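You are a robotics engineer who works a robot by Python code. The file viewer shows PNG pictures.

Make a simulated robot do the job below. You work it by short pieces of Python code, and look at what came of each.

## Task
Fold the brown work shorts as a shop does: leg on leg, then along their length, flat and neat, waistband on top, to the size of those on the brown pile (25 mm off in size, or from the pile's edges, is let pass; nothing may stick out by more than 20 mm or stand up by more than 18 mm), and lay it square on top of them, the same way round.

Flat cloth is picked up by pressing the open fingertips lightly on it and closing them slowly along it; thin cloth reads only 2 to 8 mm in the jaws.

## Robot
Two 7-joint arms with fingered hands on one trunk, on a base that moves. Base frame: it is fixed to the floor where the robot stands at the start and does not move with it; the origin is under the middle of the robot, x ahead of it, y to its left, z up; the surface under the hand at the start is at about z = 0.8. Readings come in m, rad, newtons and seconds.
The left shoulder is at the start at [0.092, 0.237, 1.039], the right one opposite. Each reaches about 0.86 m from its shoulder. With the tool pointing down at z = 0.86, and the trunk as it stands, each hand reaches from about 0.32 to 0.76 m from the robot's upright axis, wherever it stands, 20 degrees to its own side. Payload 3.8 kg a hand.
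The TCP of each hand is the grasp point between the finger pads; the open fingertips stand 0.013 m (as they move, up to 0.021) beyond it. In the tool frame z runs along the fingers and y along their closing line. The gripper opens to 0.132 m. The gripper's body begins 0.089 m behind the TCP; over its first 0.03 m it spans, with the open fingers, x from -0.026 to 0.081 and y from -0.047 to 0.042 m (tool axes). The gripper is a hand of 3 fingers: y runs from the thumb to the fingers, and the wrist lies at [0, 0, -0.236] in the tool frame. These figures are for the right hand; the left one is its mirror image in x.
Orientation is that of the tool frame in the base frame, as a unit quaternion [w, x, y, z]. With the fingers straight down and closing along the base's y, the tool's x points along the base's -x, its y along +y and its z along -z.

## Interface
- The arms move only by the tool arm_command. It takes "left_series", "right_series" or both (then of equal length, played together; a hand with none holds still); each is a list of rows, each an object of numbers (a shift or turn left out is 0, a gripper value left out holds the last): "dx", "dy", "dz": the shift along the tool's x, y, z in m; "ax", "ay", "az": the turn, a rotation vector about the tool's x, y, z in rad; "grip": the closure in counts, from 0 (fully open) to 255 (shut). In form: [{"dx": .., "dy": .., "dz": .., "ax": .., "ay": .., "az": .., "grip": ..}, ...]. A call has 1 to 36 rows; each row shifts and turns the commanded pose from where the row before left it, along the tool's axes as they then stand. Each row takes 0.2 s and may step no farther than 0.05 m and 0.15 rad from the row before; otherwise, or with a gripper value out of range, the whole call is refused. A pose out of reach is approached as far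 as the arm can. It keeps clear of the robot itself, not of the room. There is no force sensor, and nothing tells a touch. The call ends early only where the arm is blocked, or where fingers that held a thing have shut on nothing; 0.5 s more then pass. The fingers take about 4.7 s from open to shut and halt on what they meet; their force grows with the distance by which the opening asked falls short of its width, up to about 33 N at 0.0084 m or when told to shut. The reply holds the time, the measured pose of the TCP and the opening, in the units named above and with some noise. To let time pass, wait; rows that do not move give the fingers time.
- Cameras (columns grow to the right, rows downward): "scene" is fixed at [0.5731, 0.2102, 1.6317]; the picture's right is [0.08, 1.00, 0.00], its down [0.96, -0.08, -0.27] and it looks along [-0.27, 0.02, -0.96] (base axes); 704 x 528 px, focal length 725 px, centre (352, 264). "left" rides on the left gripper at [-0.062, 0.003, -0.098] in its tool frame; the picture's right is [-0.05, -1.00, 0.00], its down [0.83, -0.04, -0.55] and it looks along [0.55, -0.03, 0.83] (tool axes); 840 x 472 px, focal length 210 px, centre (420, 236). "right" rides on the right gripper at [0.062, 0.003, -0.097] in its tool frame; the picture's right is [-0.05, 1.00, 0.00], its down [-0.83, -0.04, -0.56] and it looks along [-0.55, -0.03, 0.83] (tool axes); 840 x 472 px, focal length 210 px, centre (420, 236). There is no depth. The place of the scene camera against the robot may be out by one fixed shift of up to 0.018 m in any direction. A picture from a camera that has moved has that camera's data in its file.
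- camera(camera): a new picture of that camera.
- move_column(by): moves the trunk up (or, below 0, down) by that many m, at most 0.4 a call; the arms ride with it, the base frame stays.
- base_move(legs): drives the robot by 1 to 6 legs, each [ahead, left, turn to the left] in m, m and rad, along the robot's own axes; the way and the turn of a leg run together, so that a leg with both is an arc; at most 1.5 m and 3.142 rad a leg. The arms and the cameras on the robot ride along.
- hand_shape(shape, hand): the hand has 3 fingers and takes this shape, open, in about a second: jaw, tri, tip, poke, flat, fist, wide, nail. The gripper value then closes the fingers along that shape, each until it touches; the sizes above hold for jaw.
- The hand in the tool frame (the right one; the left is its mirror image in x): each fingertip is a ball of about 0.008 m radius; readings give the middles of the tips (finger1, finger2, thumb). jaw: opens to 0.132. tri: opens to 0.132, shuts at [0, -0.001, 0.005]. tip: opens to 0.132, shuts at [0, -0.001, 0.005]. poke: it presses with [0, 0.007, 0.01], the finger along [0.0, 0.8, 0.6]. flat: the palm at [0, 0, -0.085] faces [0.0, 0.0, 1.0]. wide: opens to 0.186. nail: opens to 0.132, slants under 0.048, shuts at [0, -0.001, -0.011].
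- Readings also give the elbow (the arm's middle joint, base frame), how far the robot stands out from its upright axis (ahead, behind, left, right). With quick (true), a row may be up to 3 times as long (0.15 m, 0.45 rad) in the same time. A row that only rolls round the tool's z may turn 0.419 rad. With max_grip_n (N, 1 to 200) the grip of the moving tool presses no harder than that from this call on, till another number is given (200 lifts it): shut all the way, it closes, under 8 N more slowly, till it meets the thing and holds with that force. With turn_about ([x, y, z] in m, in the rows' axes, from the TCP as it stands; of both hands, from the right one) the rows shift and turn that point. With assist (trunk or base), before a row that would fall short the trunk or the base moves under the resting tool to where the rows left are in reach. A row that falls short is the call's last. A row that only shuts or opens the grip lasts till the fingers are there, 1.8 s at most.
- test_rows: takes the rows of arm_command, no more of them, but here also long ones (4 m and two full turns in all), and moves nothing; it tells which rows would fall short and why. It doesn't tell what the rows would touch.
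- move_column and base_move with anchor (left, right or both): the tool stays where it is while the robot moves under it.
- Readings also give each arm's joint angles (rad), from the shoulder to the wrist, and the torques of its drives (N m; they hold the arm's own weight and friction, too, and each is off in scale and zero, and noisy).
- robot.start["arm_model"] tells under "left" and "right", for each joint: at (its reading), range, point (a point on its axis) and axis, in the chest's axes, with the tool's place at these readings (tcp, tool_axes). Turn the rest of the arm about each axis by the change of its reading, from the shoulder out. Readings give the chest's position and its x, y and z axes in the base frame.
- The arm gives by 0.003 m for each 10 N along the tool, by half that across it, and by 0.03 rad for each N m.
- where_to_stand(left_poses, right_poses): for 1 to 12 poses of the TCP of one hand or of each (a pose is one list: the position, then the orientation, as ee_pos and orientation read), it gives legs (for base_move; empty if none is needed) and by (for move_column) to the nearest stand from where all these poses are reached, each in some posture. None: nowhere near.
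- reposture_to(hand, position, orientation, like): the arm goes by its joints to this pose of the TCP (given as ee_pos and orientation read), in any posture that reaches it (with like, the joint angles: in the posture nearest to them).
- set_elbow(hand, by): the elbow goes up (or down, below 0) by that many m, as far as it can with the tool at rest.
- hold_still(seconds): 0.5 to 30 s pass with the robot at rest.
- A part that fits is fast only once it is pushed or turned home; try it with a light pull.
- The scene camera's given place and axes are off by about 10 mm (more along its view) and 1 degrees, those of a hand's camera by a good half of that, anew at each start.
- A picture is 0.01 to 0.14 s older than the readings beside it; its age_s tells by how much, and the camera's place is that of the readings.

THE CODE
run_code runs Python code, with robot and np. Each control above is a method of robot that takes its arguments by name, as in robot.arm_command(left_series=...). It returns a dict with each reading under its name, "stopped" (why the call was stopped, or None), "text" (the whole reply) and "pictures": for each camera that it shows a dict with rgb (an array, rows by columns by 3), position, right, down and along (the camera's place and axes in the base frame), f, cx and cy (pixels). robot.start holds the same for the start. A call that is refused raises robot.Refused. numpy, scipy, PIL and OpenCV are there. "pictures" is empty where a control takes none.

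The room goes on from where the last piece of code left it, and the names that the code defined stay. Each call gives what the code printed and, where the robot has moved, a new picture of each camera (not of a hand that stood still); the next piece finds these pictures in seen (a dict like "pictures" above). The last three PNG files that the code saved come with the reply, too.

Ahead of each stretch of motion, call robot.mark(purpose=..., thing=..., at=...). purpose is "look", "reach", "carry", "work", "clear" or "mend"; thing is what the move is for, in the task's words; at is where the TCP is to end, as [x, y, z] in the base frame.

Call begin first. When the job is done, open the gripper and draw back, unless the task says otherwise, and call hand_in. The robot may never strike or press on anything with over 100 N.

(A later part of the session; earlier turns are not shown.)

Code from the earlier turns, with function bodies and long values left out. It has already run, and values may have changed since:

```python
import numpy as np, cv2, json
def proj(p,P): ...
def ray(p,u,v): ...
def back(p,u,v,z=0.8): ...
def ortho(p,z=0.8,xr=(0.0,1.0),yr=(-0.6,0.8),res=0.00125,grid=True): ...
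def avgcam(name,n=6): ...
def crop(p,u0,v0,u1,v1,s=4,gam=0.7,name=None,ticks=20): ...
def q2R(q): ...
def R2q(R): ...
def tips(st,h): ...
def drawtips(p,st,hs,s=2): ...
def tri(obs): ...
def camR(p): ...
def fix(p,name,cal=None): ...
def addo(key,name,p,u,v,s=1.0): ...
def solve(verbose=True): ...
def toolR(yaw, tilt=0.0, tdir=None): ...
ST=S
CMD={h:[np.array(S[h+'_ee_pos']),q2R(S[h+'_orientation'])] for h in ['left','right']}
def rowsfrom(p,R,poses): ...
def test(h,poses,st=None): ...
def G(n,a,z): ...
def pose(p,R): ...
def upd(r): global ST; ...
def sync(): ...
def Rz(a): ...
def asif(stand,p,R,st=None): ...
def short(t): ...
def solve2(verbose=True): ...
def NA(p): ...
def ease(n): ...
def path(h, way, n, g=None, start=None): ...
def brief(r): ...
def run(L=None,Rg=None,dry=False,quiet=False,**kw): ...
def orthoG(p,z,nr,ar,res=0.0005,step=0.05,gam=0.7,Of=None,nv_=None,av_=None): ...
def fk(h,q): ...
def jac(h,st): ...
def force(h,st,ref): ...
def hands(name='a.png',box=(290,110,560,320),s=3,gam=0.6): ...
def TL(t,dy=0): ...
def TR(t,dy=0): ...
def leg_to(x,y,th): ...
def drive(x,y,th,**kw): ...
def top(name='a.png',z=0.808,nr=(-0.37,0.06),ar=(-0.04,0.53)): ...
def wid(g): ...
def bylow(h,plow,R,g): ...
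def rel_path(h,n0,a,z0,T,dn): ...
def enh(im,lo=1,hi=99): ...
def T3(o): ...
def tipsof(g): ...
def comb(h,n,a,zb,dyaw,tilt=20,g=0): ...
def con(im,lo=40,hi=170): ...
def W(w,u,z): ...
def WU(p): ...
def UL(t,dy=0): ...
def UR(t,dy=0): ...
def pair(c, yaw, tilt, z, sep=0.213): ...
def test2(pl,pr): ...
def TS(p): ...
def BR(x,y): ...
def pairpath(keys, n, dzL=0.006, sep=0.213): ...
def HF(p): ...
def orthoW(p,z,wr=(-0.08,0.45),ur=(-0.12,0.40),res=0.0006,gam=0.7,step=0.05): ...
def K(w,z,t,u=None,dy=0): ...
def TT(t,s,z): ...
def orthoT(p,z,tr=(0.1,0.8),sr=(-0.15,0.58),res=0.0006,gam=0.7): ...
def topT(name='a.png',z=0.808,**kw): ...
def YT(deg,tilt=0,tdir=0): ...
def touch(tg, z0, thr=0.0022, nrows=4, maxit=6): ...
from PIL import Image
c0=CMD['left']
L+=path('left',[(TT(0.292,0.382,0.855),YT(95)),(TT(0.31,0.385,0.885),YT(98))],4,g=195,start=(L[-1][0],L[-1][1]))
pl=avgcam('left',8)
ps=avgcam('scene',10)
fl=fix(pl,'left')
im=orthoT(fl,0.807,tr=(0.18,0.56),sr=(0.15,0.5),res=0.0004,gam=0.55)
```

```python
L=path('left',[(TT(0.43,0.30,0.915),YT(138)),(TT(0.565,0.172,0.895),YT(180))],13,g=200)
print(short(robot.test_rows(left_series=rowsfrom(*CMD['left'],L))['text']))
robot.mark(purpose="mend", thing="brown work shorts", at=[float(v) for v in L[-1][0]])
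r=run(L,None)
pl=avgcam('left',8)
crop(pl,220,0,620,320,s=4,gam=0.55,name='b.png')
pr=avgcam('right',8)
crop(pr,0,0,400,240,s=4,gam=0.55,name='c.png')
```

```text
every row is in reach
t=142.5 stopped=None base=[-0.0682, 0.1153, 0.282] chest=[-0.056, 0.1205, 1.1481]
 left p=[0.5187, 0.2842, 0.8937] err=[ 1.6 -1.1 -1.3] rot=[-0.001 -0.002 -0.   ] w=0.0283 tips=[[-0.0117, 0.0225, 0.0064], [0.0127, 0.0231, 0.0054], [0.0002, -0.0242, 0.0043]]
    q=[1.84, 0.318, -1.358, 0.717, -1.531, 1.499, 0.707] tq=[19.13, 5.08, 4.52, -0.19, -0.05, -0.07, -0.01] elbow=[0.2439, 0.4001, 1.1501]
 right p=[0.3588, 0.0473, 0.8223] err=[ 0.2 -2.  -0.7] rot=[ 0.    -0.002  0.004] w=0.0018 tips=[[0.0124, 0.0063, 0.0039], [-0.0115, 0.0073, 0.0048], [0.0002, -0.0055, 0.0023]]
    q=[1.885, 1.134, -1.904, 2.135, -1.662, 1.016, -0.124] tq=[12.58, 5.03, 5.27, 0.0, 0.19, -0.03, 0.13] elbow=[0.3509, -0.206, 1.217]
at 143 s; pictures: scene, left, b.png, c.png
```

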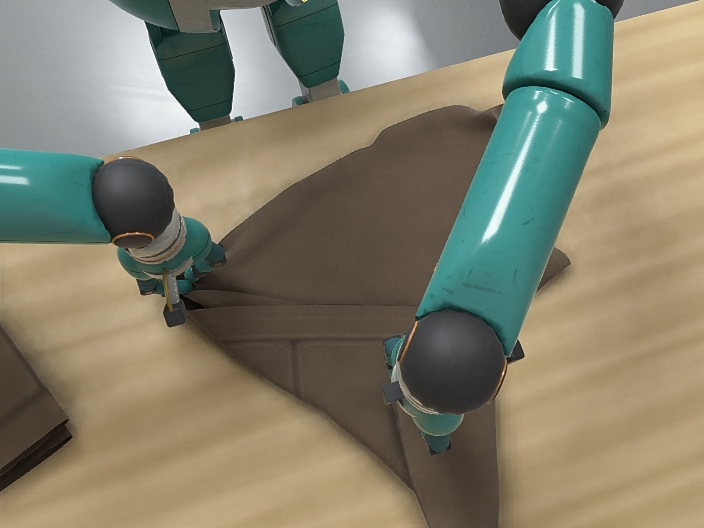

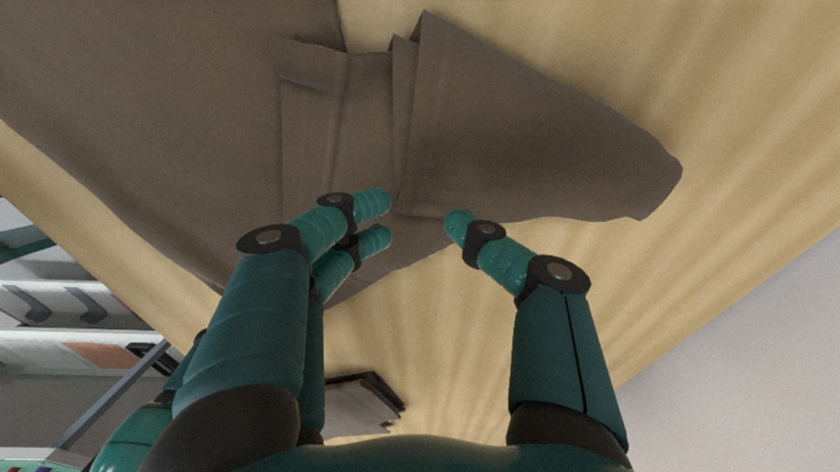

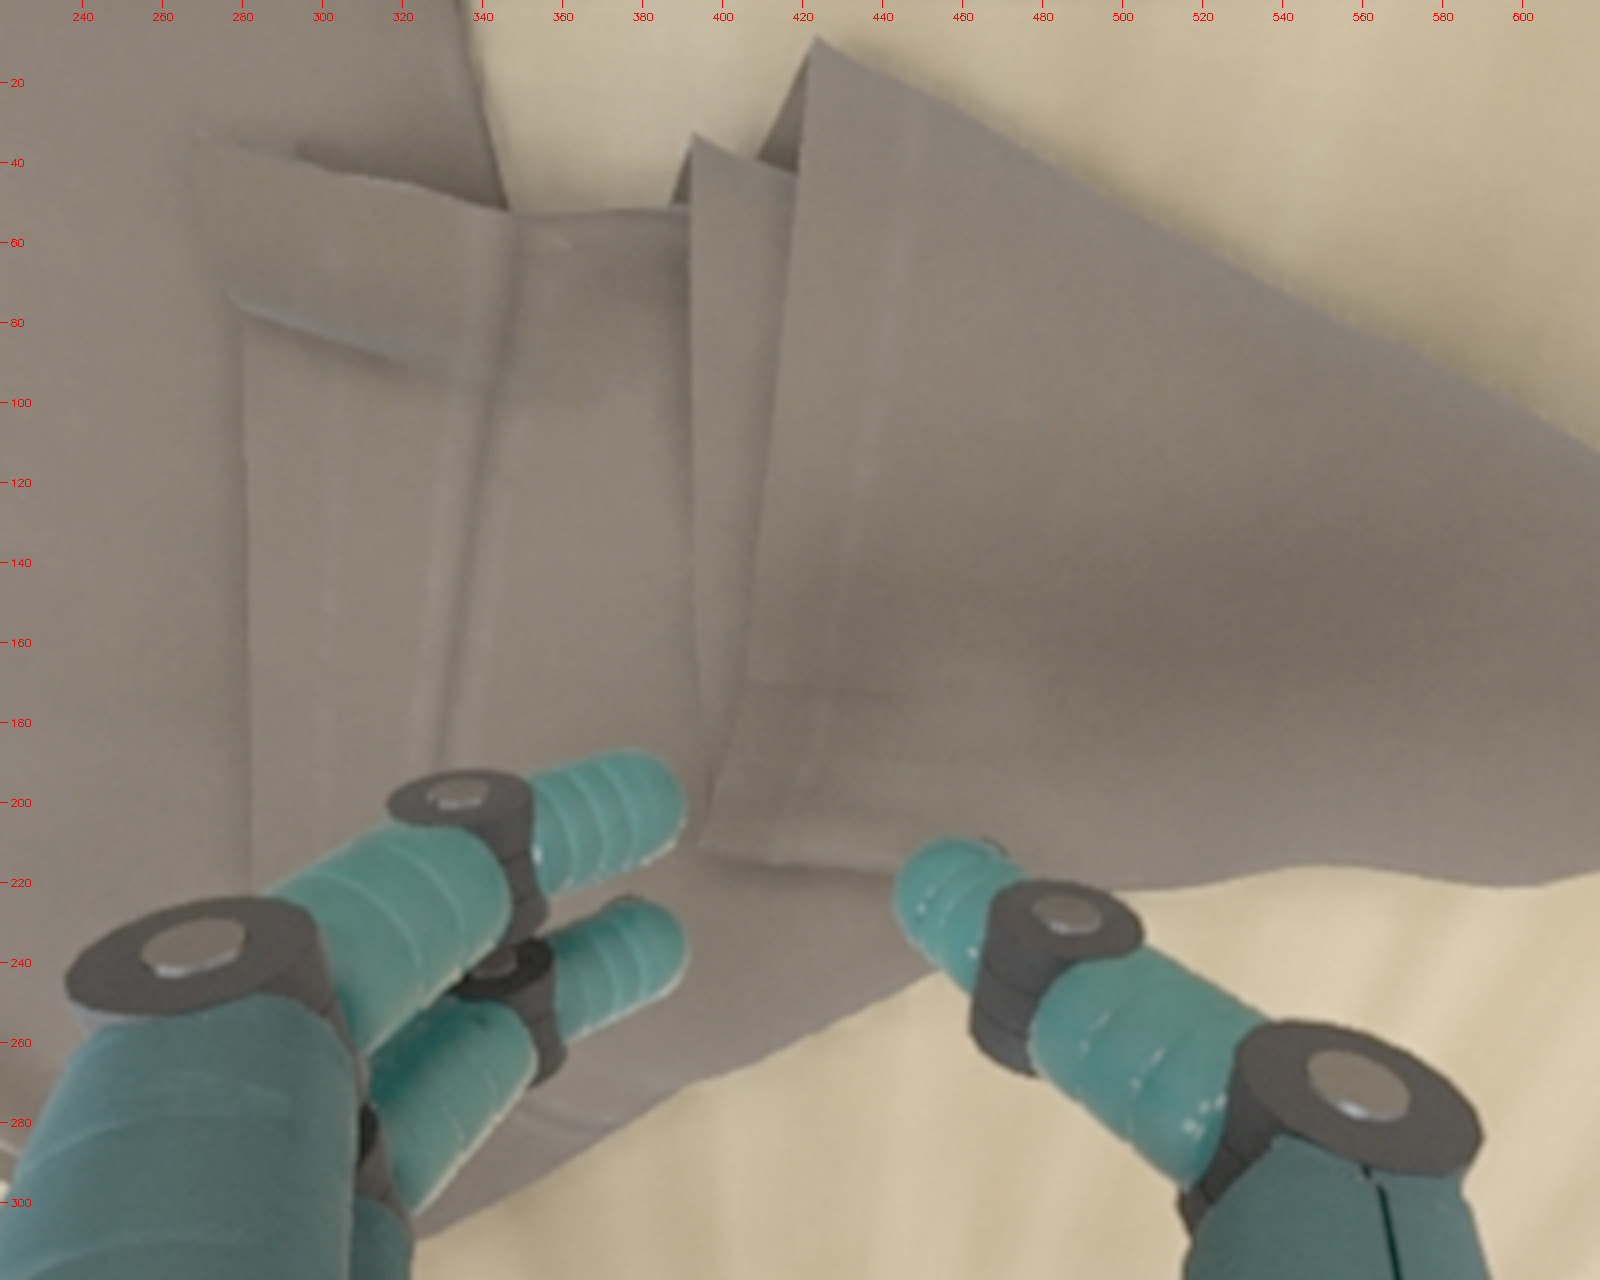

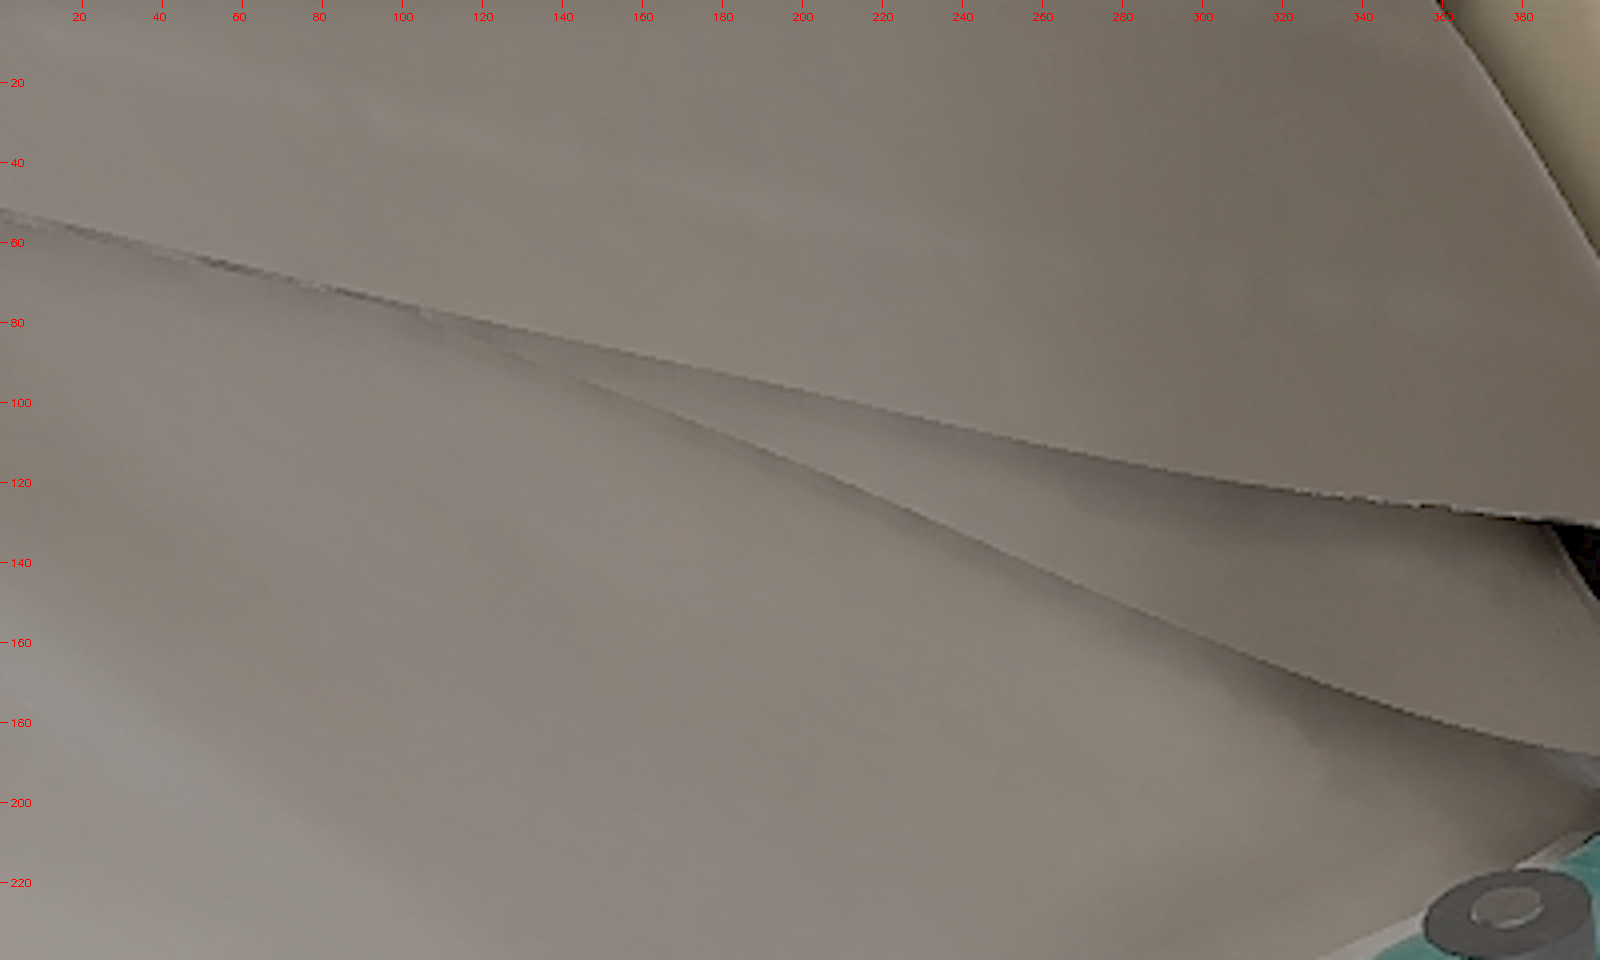

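```python
crop(ps,370,290,520,440,s=8,gam=0.6,name='a.png')
fl=fix(pl,'left'); fs=fix(ps,'scene')
for nm,a,b_ in [('hemcorner',(391.5,388.5),(394,212)),('topfold',(494.5,374.5),(424,9)),('lowfold',(479,361.5),(393,33)),('waistcorner',(459,307.5),(268,33)),('tube',(441,308),(278,73)),('fin',(411,387),(406,170))]:
    X,e=tri([(fs,*a),(fl,*b_)]); print(nm,TS(X),e)
```

```text
hemcorner [0.55  0.155 0.847] [[-0.2, -0.7], [1.0, 0.1]]
topfold [0.566 0.273 0.812] [[0.2, -0.0], [-0.0, 0.5]]
lowfold [0.546 0.264 0.801] [[0.0, -0.2], [0.3, 0.2]]
waistcorner [0.488 0.252 0.847] [[0.4, -0.2], [0.7, 1.4]]
tube [0.48  0.237 0.832] [[0.7, -0.6], [1.3, 1.9]]
fin [0.555 0.179 0.818] [[0.6, 1.6], [-2.2, 0.0]]
at 143 s; pictures: a.png
```

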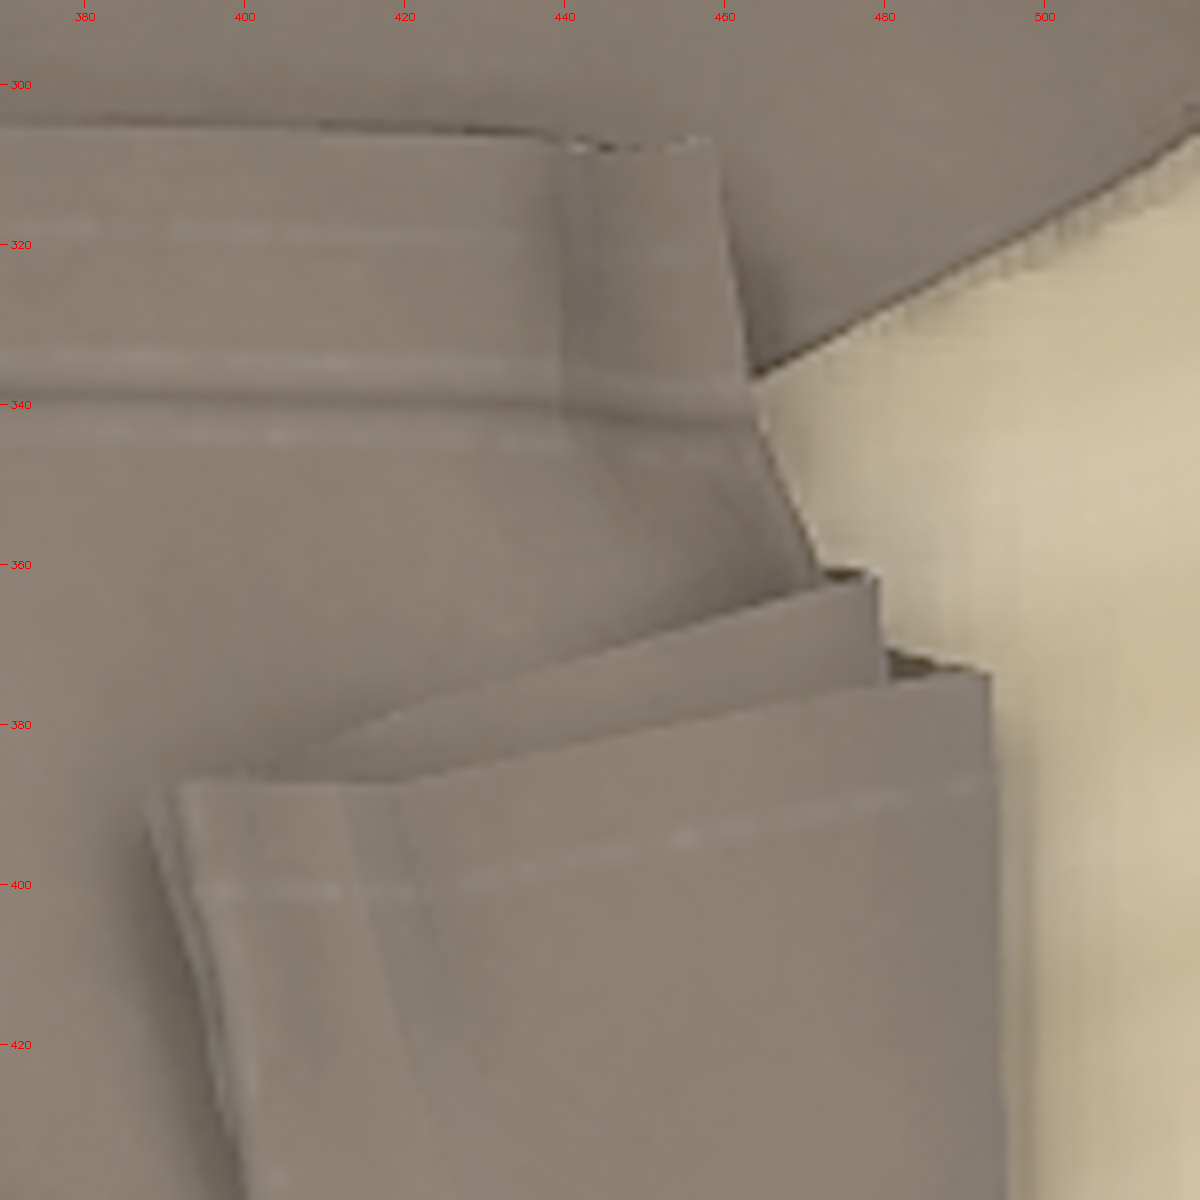

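```python
fl_prev=fl
L=path('left',[(TT(0.574,0.166,0.868),YT(270))],12,g=178)
print(short(robot.test_rows(left_series=rowsfrom(*CMD['left'],L))['text']))
robot.mark(purpose="mend", thing="brown work shorts", at=[float(v) for v in L[-1][0]])
r=run(L,None)
pl=avgcam('left',8)
crop(pl,270,40,570,300,s=5,gam=0.55,name='b.png')
```

```text
every row is in reach
Traceback (most recent call last):
  File "code80", line 6, in <module>
    r=run(L,None)
  File "code17", line 23, in run
    r=upd(robot.arm_command(**a,**kw))
          ~~~~~~~~~~~~~~~~~^^^^^^^^^^
Refused: row 5 steps farther than a row can; nothing moved
at 143 s; pictures: scene
```

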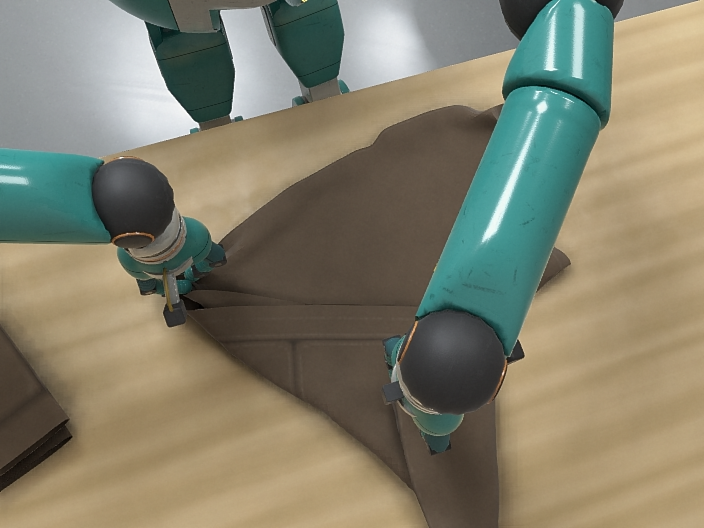

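```python
print(TS(CMD['left'][0]))
L=path('left',[(TT(0.574,0.166,0.868),YT(270))],14,g=178)
rows=rowsfrom(*CMD['left'],L)
print(max(np.linalg.norm([r_['ax'],r_['ay'],r_['az']]) for r_ in rows))
robot.mark(purpose="mend", thing="brown work shorts", at=[float(v) for v in L[-1][0]])
r=run(L,None)
pl=avgcam('left',8)
crop(pl,270,40,570,300,s=5,gam=0.55,name='b.png')
```

```text
[0.565 0.172 0.895]
0.13967722439429825
t=145.6 stopped=None base=[-0.0682, 0.1153, 0.282] chest=[-0.056, 0.1205, 1.1481]
 left p=[0.5282, 0.2808, 0.8671] err=[ 1.  -0.5 -0.9] rot=[-0.004 -0.    -0.002] w=0.0385 tips=[[-0.0116, 0.0283, 0.0057], [0.0125, 0.0279, 0.0055], [0.0002, -0.0292, 0.0039]]
    q=[1.82, 0.223, -1.381, 0.545, -1.525, 1.461, 2.187] tq=[19.01, 4.93, 3.68, -0.24, 0.03, -0.02, 0.04] elbow=[0.245, 0.3729, 1.135]
 right p=[0.3588, 0.0474, 0.8223] err=[ 0.2 -1.9 -0.7] rot=[ 0.    -0.002  0.004] w=0.0018 tips=[[0.0124, 0.0063, 0.0039], [-0.0115, 0.0073, 0.0048], [0.0002, -0.0055, 0.0023]]
    q=[1.885, 1.133, -1.904, 2.135, -1.662, 1.016, -0.124] tq=[12.75, 4.55, 4.82, 0.29, 0.12, -0.05, 0.12] elbow=[0.3509, -0.206, 1.217]
at 146 s; pictures: scene, left, b.png
```

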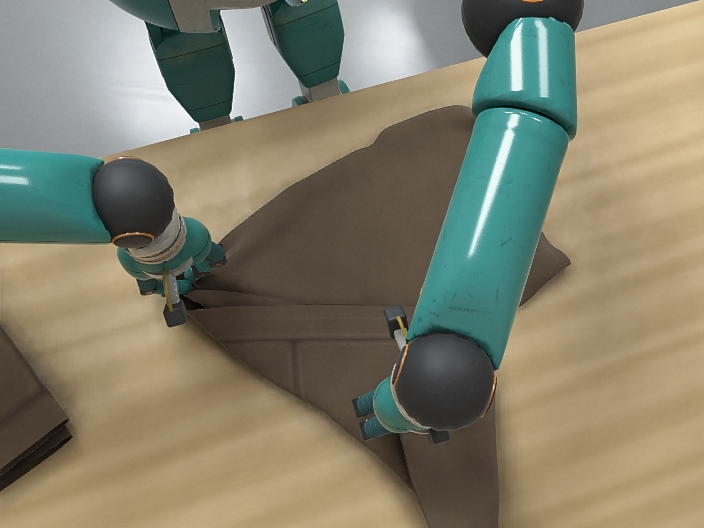

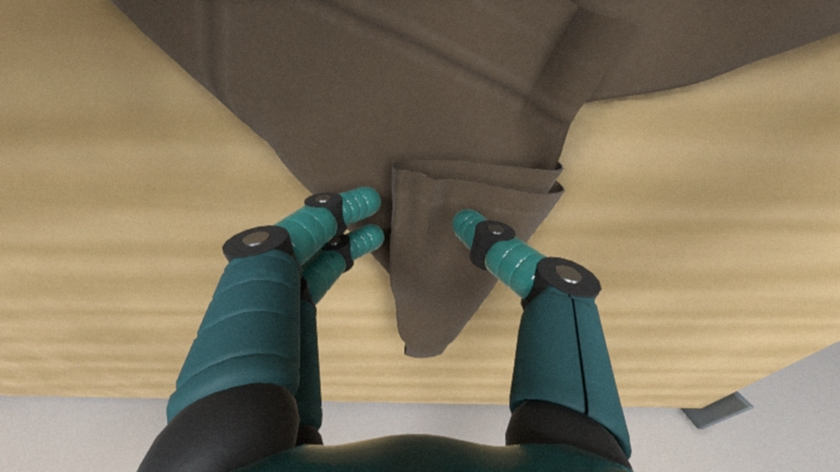

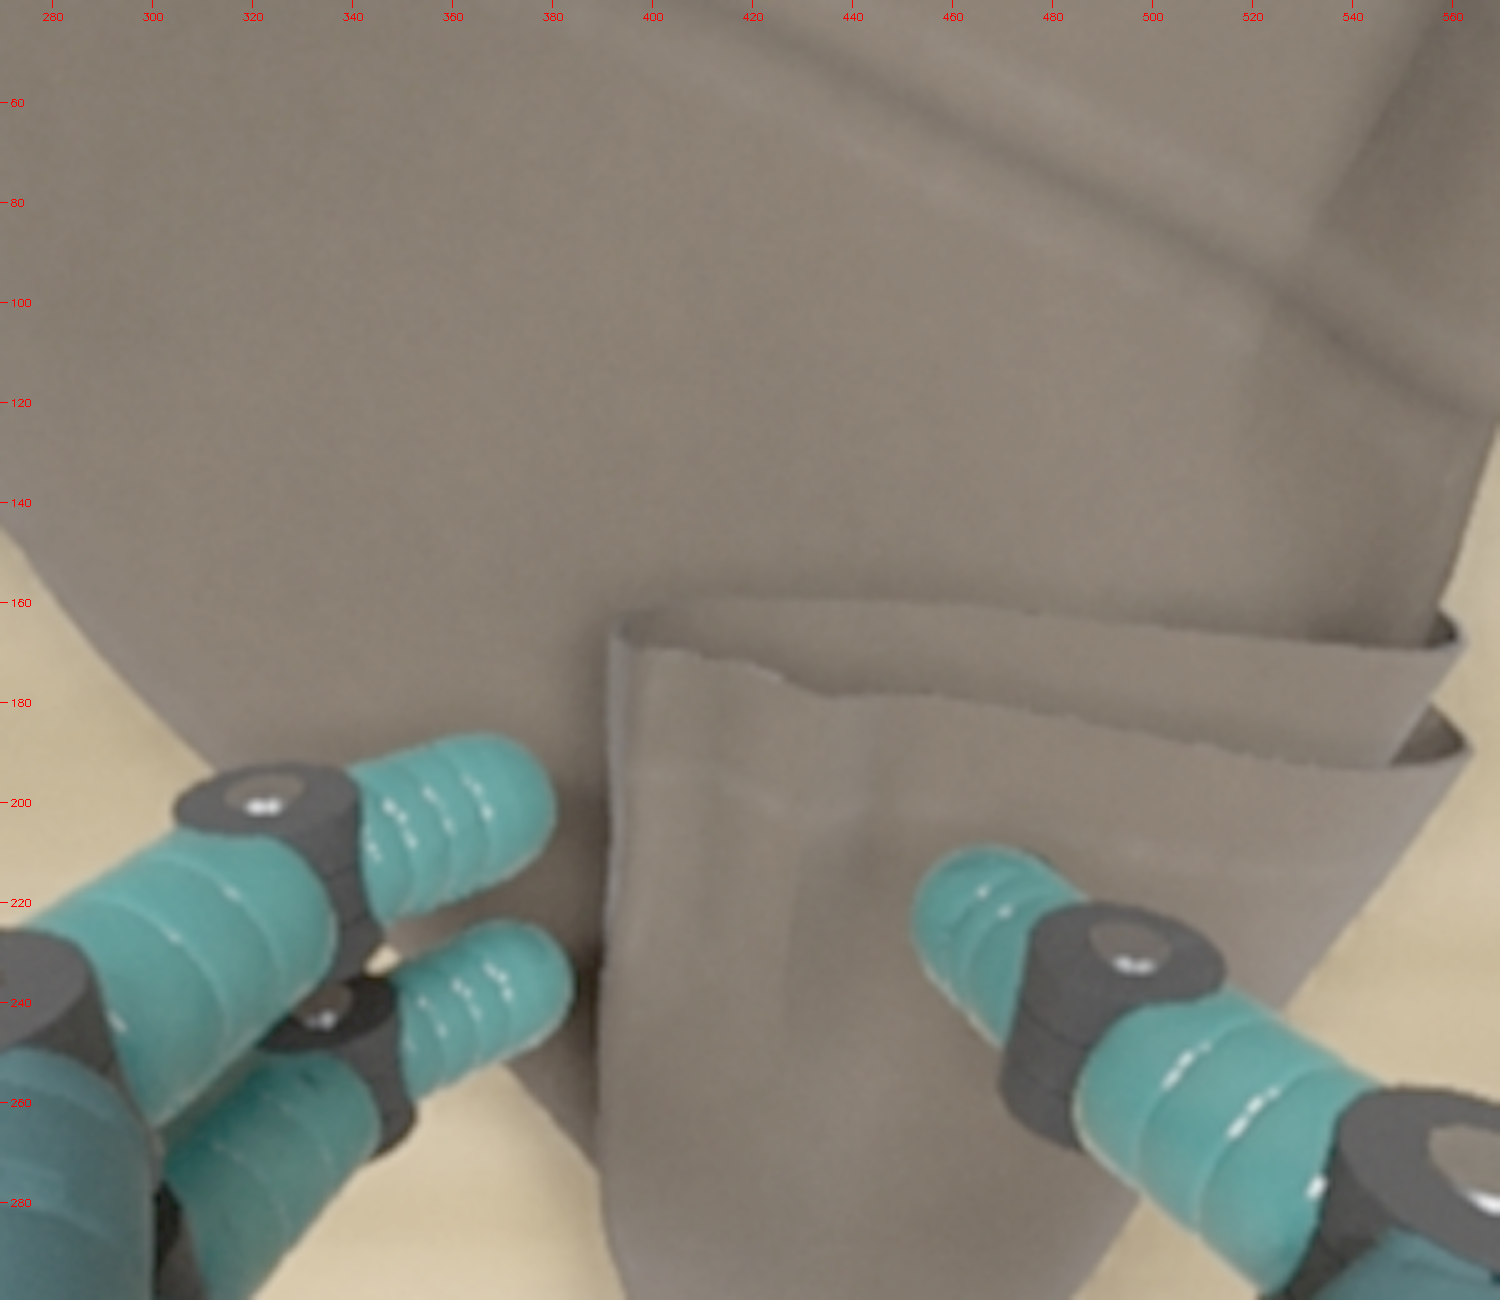

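```python
fl=fix(pl,'left')
pts=[('corner',(389.5,388),(394,212),(392,164)),('topfold',(494,374),(424,9),(564,189)),('lowfold',(479,361.5),(393,33),(563,167)),('crease',(418,387.5),(406,170),(434,179)),('wbseam',(440,340.5),(342,95),(527,95)),('wbseam_end',(464,342.5),(348,53),(569,123))]
for nm,a,b_,c_ in pts:
    X,e=tri([(fl_prev,*b_),(fl,*c_)]); X3,e3=tri([(fs,*a),(fl_prev,*b_),(fl,*c_)]); X2,e2=tri([(fs,*a),(fl,*c_)])
    print(nm,TS(X),e,'|',TS(X3),e3,'|',TS(X2))
```

```text
corner [0.549 0.151 0.841] [[0.9, 1.0], [1.3, -1.4]] | [0.549 0.152 0.844] [[-1.0, 0.1], [0.4, 1.0], [3.2, -0.3]] | [0.549 0.152 0.848]
topfold [0.567 0.271 0.822] [[1.1, 1.3], [1.1, -0.8]] | [0.566 0.27  0.823] [[0.2, 0.3], [0.6, 1.8], [1.4, -0.9]] | [0.566 0.27  0.823]
lowfold [0.549 0.259 0.829] [[1.3, 1.3], [1.3, -1.0]] | [0.549 0.258 0.83 ] [[0.7, 0.3], [0.5, 2.7], [1.3, -1.2]] | [0.549 0.257 0.832]
crease [0.559 0.179 0.827] [[3.2, 3.7], [4.2, -4.0]] | [0.558 0.181 0.834] [[-2.1, 1.9], [0.9, 3.6], [8.5, -2.9]] | [0.557 0.178 0.845]
wbseam [0.512 0.228 0.818] [[1.1, 0.8], [1.2, -1.2]] | [0.513 0.227 0.818] [[1.0, -0.6], [1.4, 1.9], [0.0, -0.9]] | [0.513 0.225 0.823]
wbseam_end [0.524 0.248 0.835] [[1.6, 1.3], [1.8, -1.5]] | [0.524 0.248 0.835] [[0.4, -0.3], [1.7, 2.0], [1.4, -1.2]] | [0.525 0.247 0.835]
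at 146 s; pictures: none, as the robot has not moved
```

```python
robot.mark(purpose="mend", thing="brown work shorts", at=[float(v) for v in TT(0.573,0.176,0.837)])
L=path('left',[(TT(0.573,0.162,0.852),YT(270)),(TT(0.573,0.162,0.837),YT(270))],4,g=178)
print(short(robot.test_rows(left_series=rowsfrom(*CMD['left'],L+[(TT(0.573,0.176,0.837),YT(270),255)]))['text']))
r=run(L,None)
pl=avgcam('left',6)
crop(pl,290,80,550,300,s=5,gam=0.55,name='b.png')
```

```text
every row is in reach
t=146.8 stopped=None base=[-0.0682, 0.1153, 0.282] chest=[-0.0562, 0.1204, 1.1481]
 left p=[0.5283, 0.2758, 0.8374] err=[ 1.3 -1.3  0.4] rot=[-0.004 -0.    -0.004] w=0.0388 tips=[[-0.0116, 0.0283, 0.0057], [0.0125, 0.0279, 0.0055], [0.0002, -0.0292, 0.0039]]
    q=[1.784, 0.162, -1.393, 0.456, -1.536, 1.417, 2.15] tq=[17.5, 4.48, 2.78, -0.14, -0.03, -0.03, 0.01] elbow=[0.2431, 0.3571, 1.117]
 right p=[0.3587, 0.0473, 0.8225] err=[ 0.1 -2.  -0.5] rot=[ 0.    -0.002  0.004] w=0.0018 tips=[[0.0124, 0.0063, 0.0039], [-0.0115, 0.0073, 0.0048], [0.0002, -0.0055, 0.0023]]
    q=[1.885, 1.133, -1.904, 2.135, -1.662, 1.016, -0.124] tq=[12.05, 4.16, 4.86, 0.13, 0.16, -0.05, 0.16] elbow=[0.3508, -0.206, 1.2179]
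at 147 s; pictures: scene, left, b.png
```

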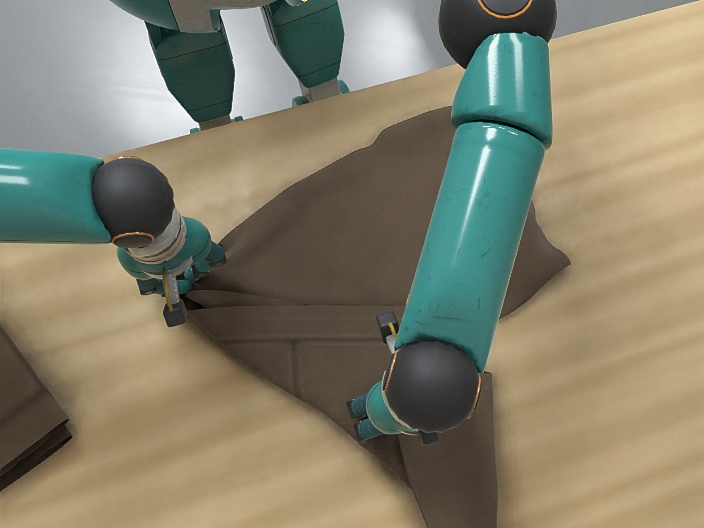

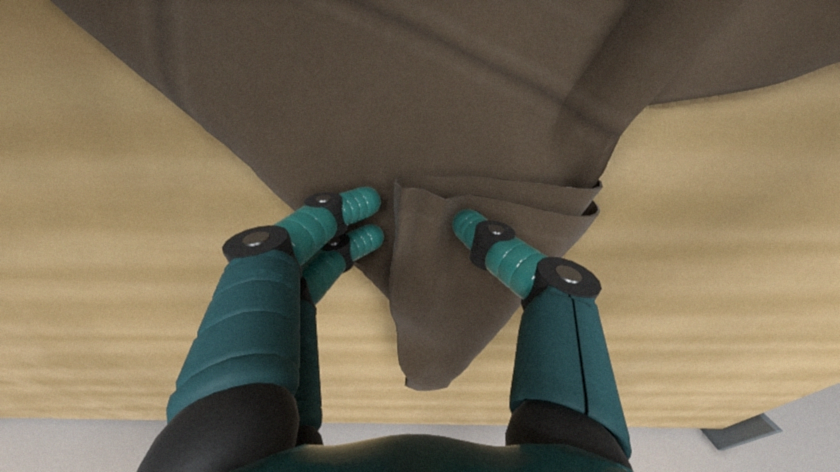

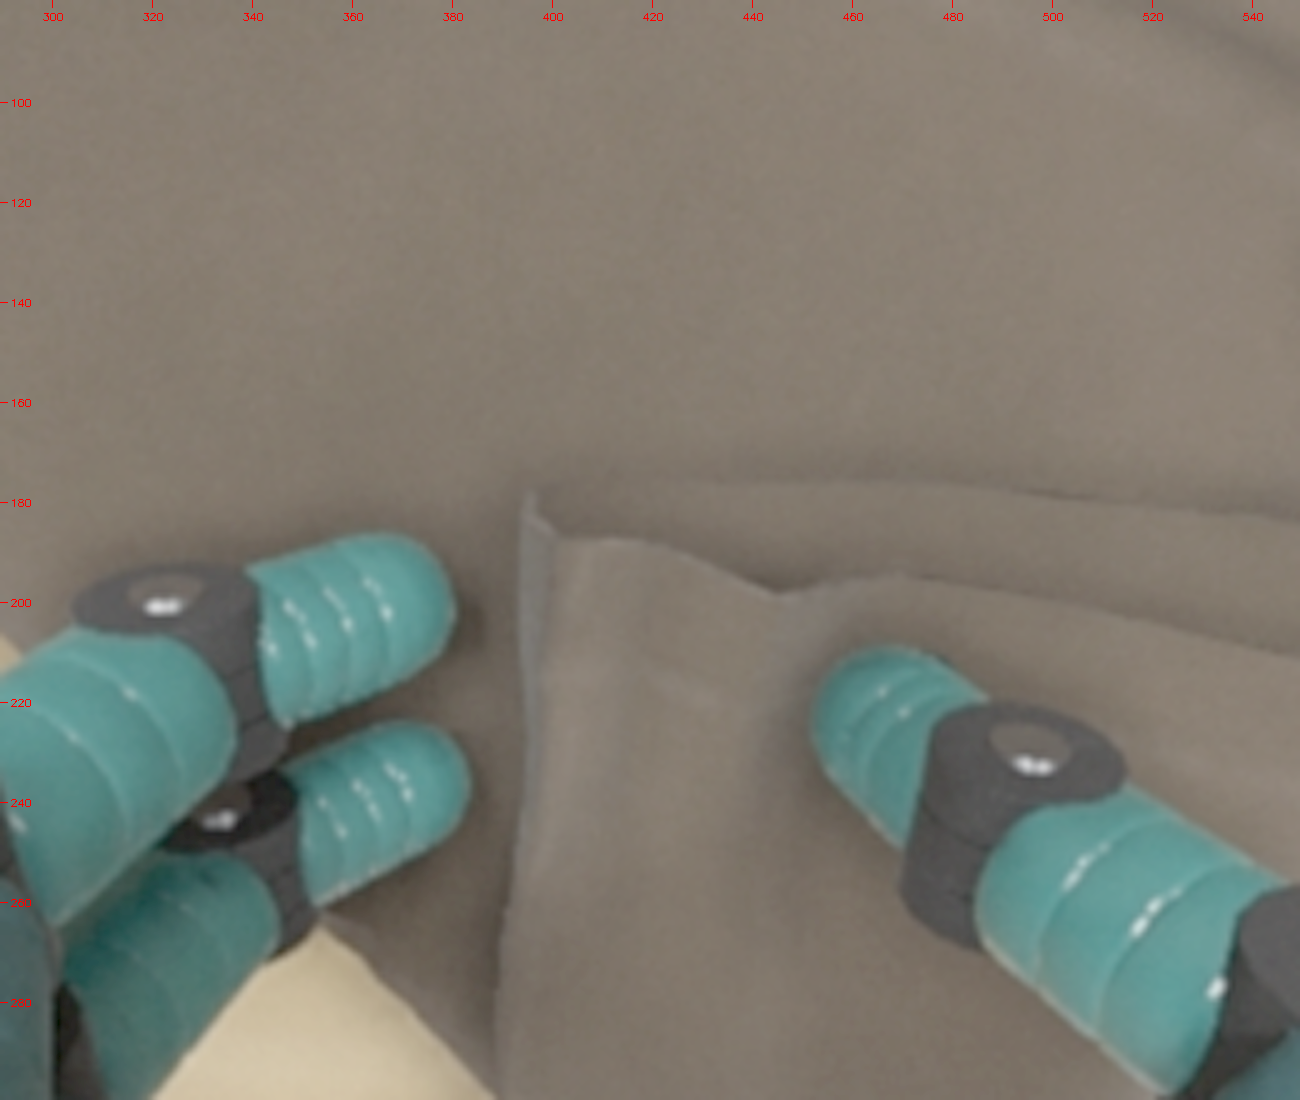

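```python
n=9
L=[]
for i in range(1,n+1):
    f=i/n
    L.append((TT(0.573,0.162+0.013*min(1,f*1.15),0.8365-0.0015*min(1,f*3)),YT(270),int(round(178+(255-178)*f))))
L+=[(L[-1][0],L[-1][1],255)]*2
r=run(L,None,max_grip_n=14,quiet=True)
print(ST['left_width'])
pl=avgcam('left',4)
crop(pl,290,80,550,300,s=4,gam=0.55,name='a.png')
L=path('left',[(TT(0.572,0.178,0.858),YT(270)),(TT(0.57,0.19,0.885),YT(268))],4,g=255)
r=run(L,None)
pl=avgcam('left',4)
crop(pl,270,60,570,320,s=4,gam=0.55,name='b.png')
```

```text
0.0098
t=150.4 stopped=None base=[-0.0682, 0.1153, 0.282] chest=[-0.056, 0.1206, 1.1481]
 left p=[0.5189, 0.304, 0.8842] err=[ 0.6  0.1 -0.8] rot=[ 0.    -0.004 -0.001] w=0.0077 tips=[[-0.0125, 0.0074, 0.0039], [0.0118, 0.008, 0.0037], [0.0006, -0.0062, 0.0014]]
    q=[1.82, 0.356, -1.379, 0.738, -1.524, 1.477, 2.22] tq=[19.78, 4.7, 5.06, -0.42, 0.12, 0.12, -0.04] elbow=[0.2409, 0.414, 1.146]
 right p=[0.3588, 0.0475, 0.8224] err=[ 0.2 -1.8 -0.6] rot=[ 0.    -0.002  0.004] w=0.0018 tips=[[0.0124, 0.0063, 0.0039], [-0.0115, 0.0073, 0.0048], [0.0002, -0.0055, 0.0023]]
    q=[1.885, 1.134, -1.904, 2.135, -1.662, 1.016, -0.126] tq=[12.89, 4.45, 4.77, 0.27, 0.28, 0.05, 0.13] elbow=[0.351, -0.206, 1.217]
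at 151 s; pictures: scene, left, a.png, b.png
```

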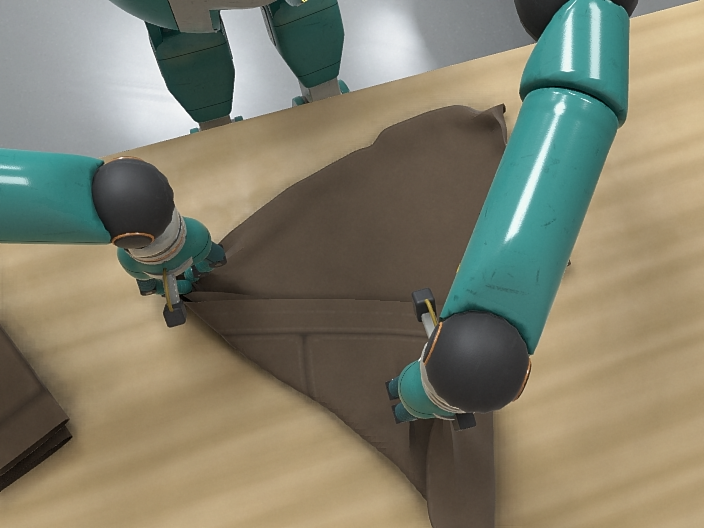

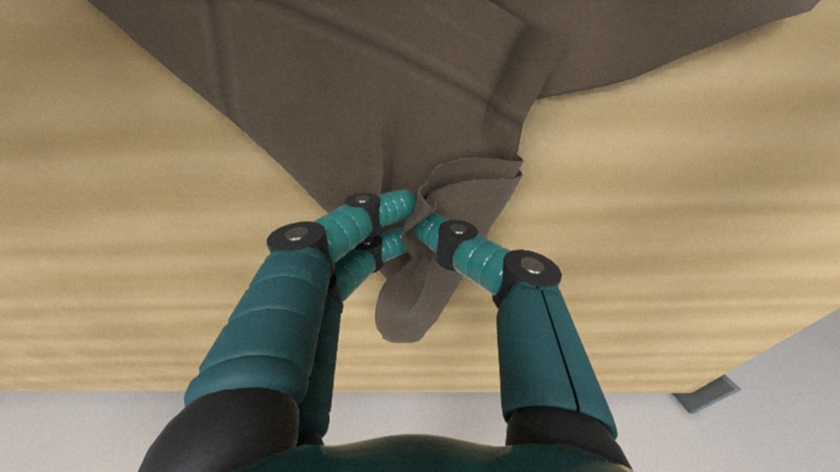

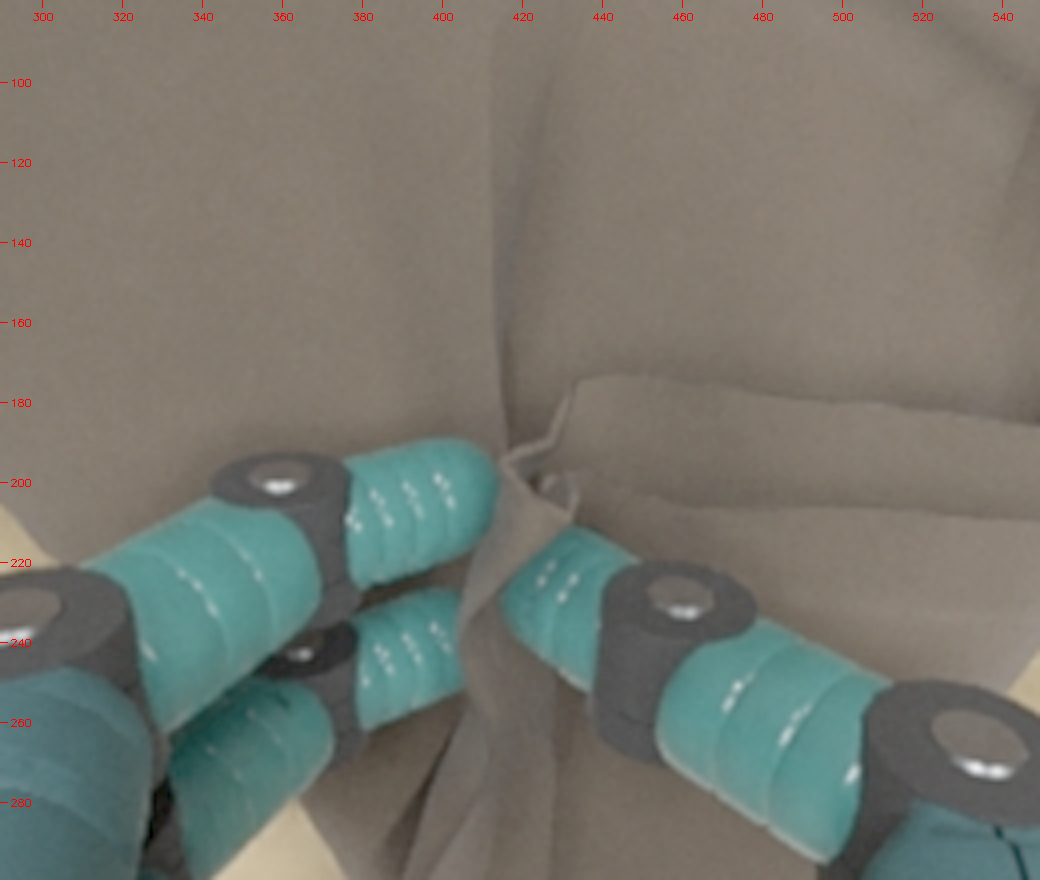

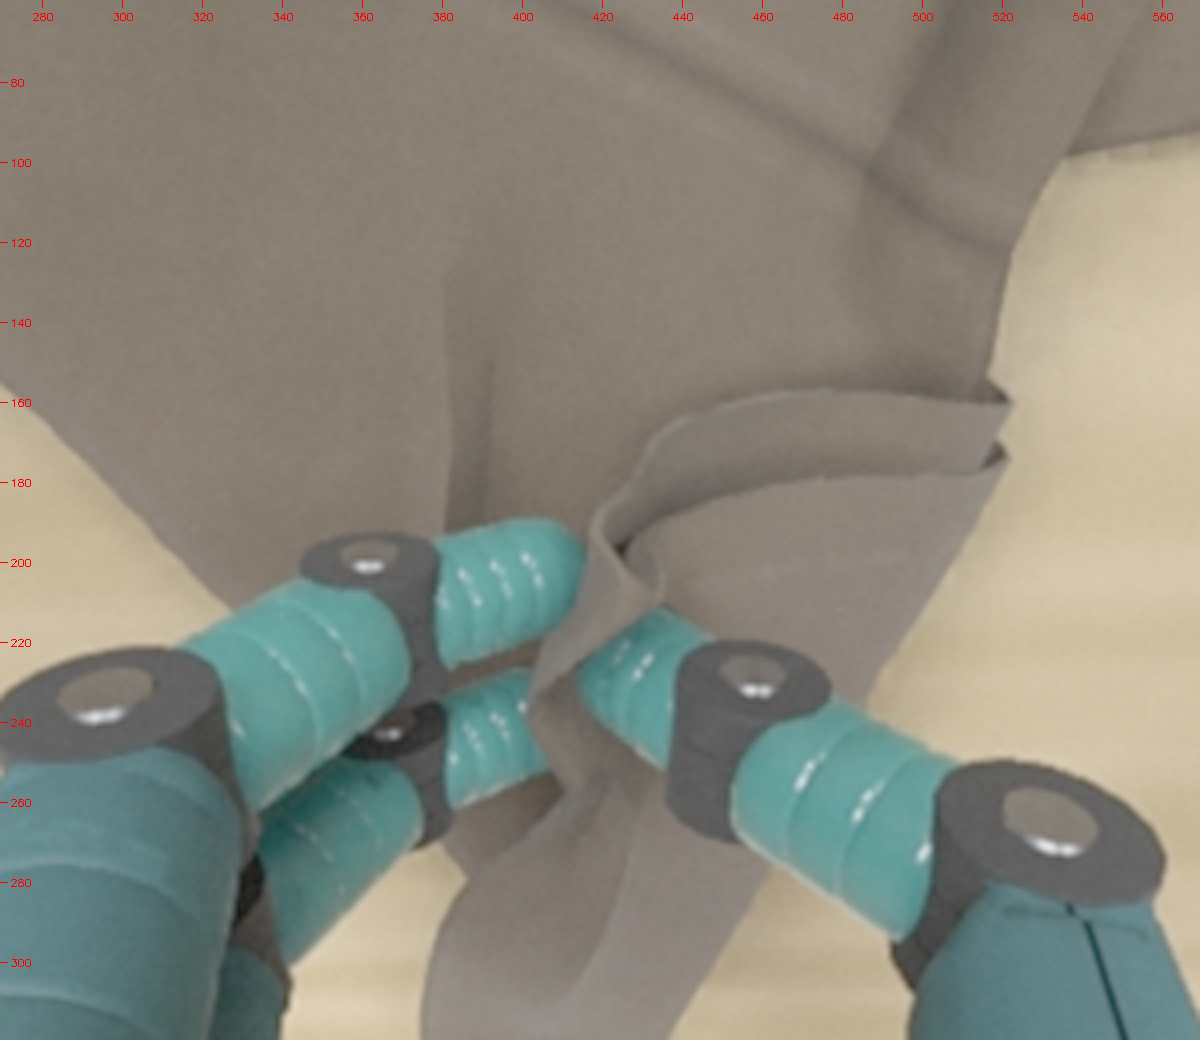

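```python
L=path('left',[(TT(0.565,0.26,0.985),YT(232)),(TT(0.565,0.385,1.05),YT(185))],14,g=255)
print(short(robot.test_rows(left_series=rowsfrom(*CMD['left'],L))['text']))
robot.mark(purpose="mend", thing="brown work shorts", at=[float(v) for v in L[-1][0]])
r=run(L,None)
topT('a.png')
```

```text
every row is in reach
t=154.4 stopped=None base=[-0.0682, 0.1153, 0.282] chest=[-0.0559, 0.1205, 1.1481]
 left p=[0.4739, 0.4933, 1.0501] err=[ 0.9 -0.3  0.1] rot=[-0.     0.003  0.002] w=0.0049 tips=[[-0.0125, 0.0074, 0.0039], [0.0121, 0.008, 0.0047], [0.0006, -0.0062, 0.0014]]
    q=[1.939, 0.831, -1.274, 0.922, -1.454, 1.756, 0.546] tq=[18.97, 4.9, 5.58, -0.64, -0.05, 0.07, -0.03] elbow=[0.1843, 0.537, 1.2291]
 right p=[0.3589, 0.0474, 0.8223] err=[ 0.3 -1.9 -0.7] rot=[ 0.    -0.002  0.004] w=0.0018 tips=[[0.0124, 0.0063, 0.0039], [-0.0115, 0.0073, 0.0048], [0.0002, -0.0055, 0.0023]]
    q=[1.885, 1.133, -1.904, 2.135, -1.662, 1.016, -0.124] tq=[12.7, 4.48, 4.72, 0.06, 0.22, 0.04, 0.05] elbow=[0.351, -0.206, 1.217]
at 155 s; pictures: scene, left, a.png
```

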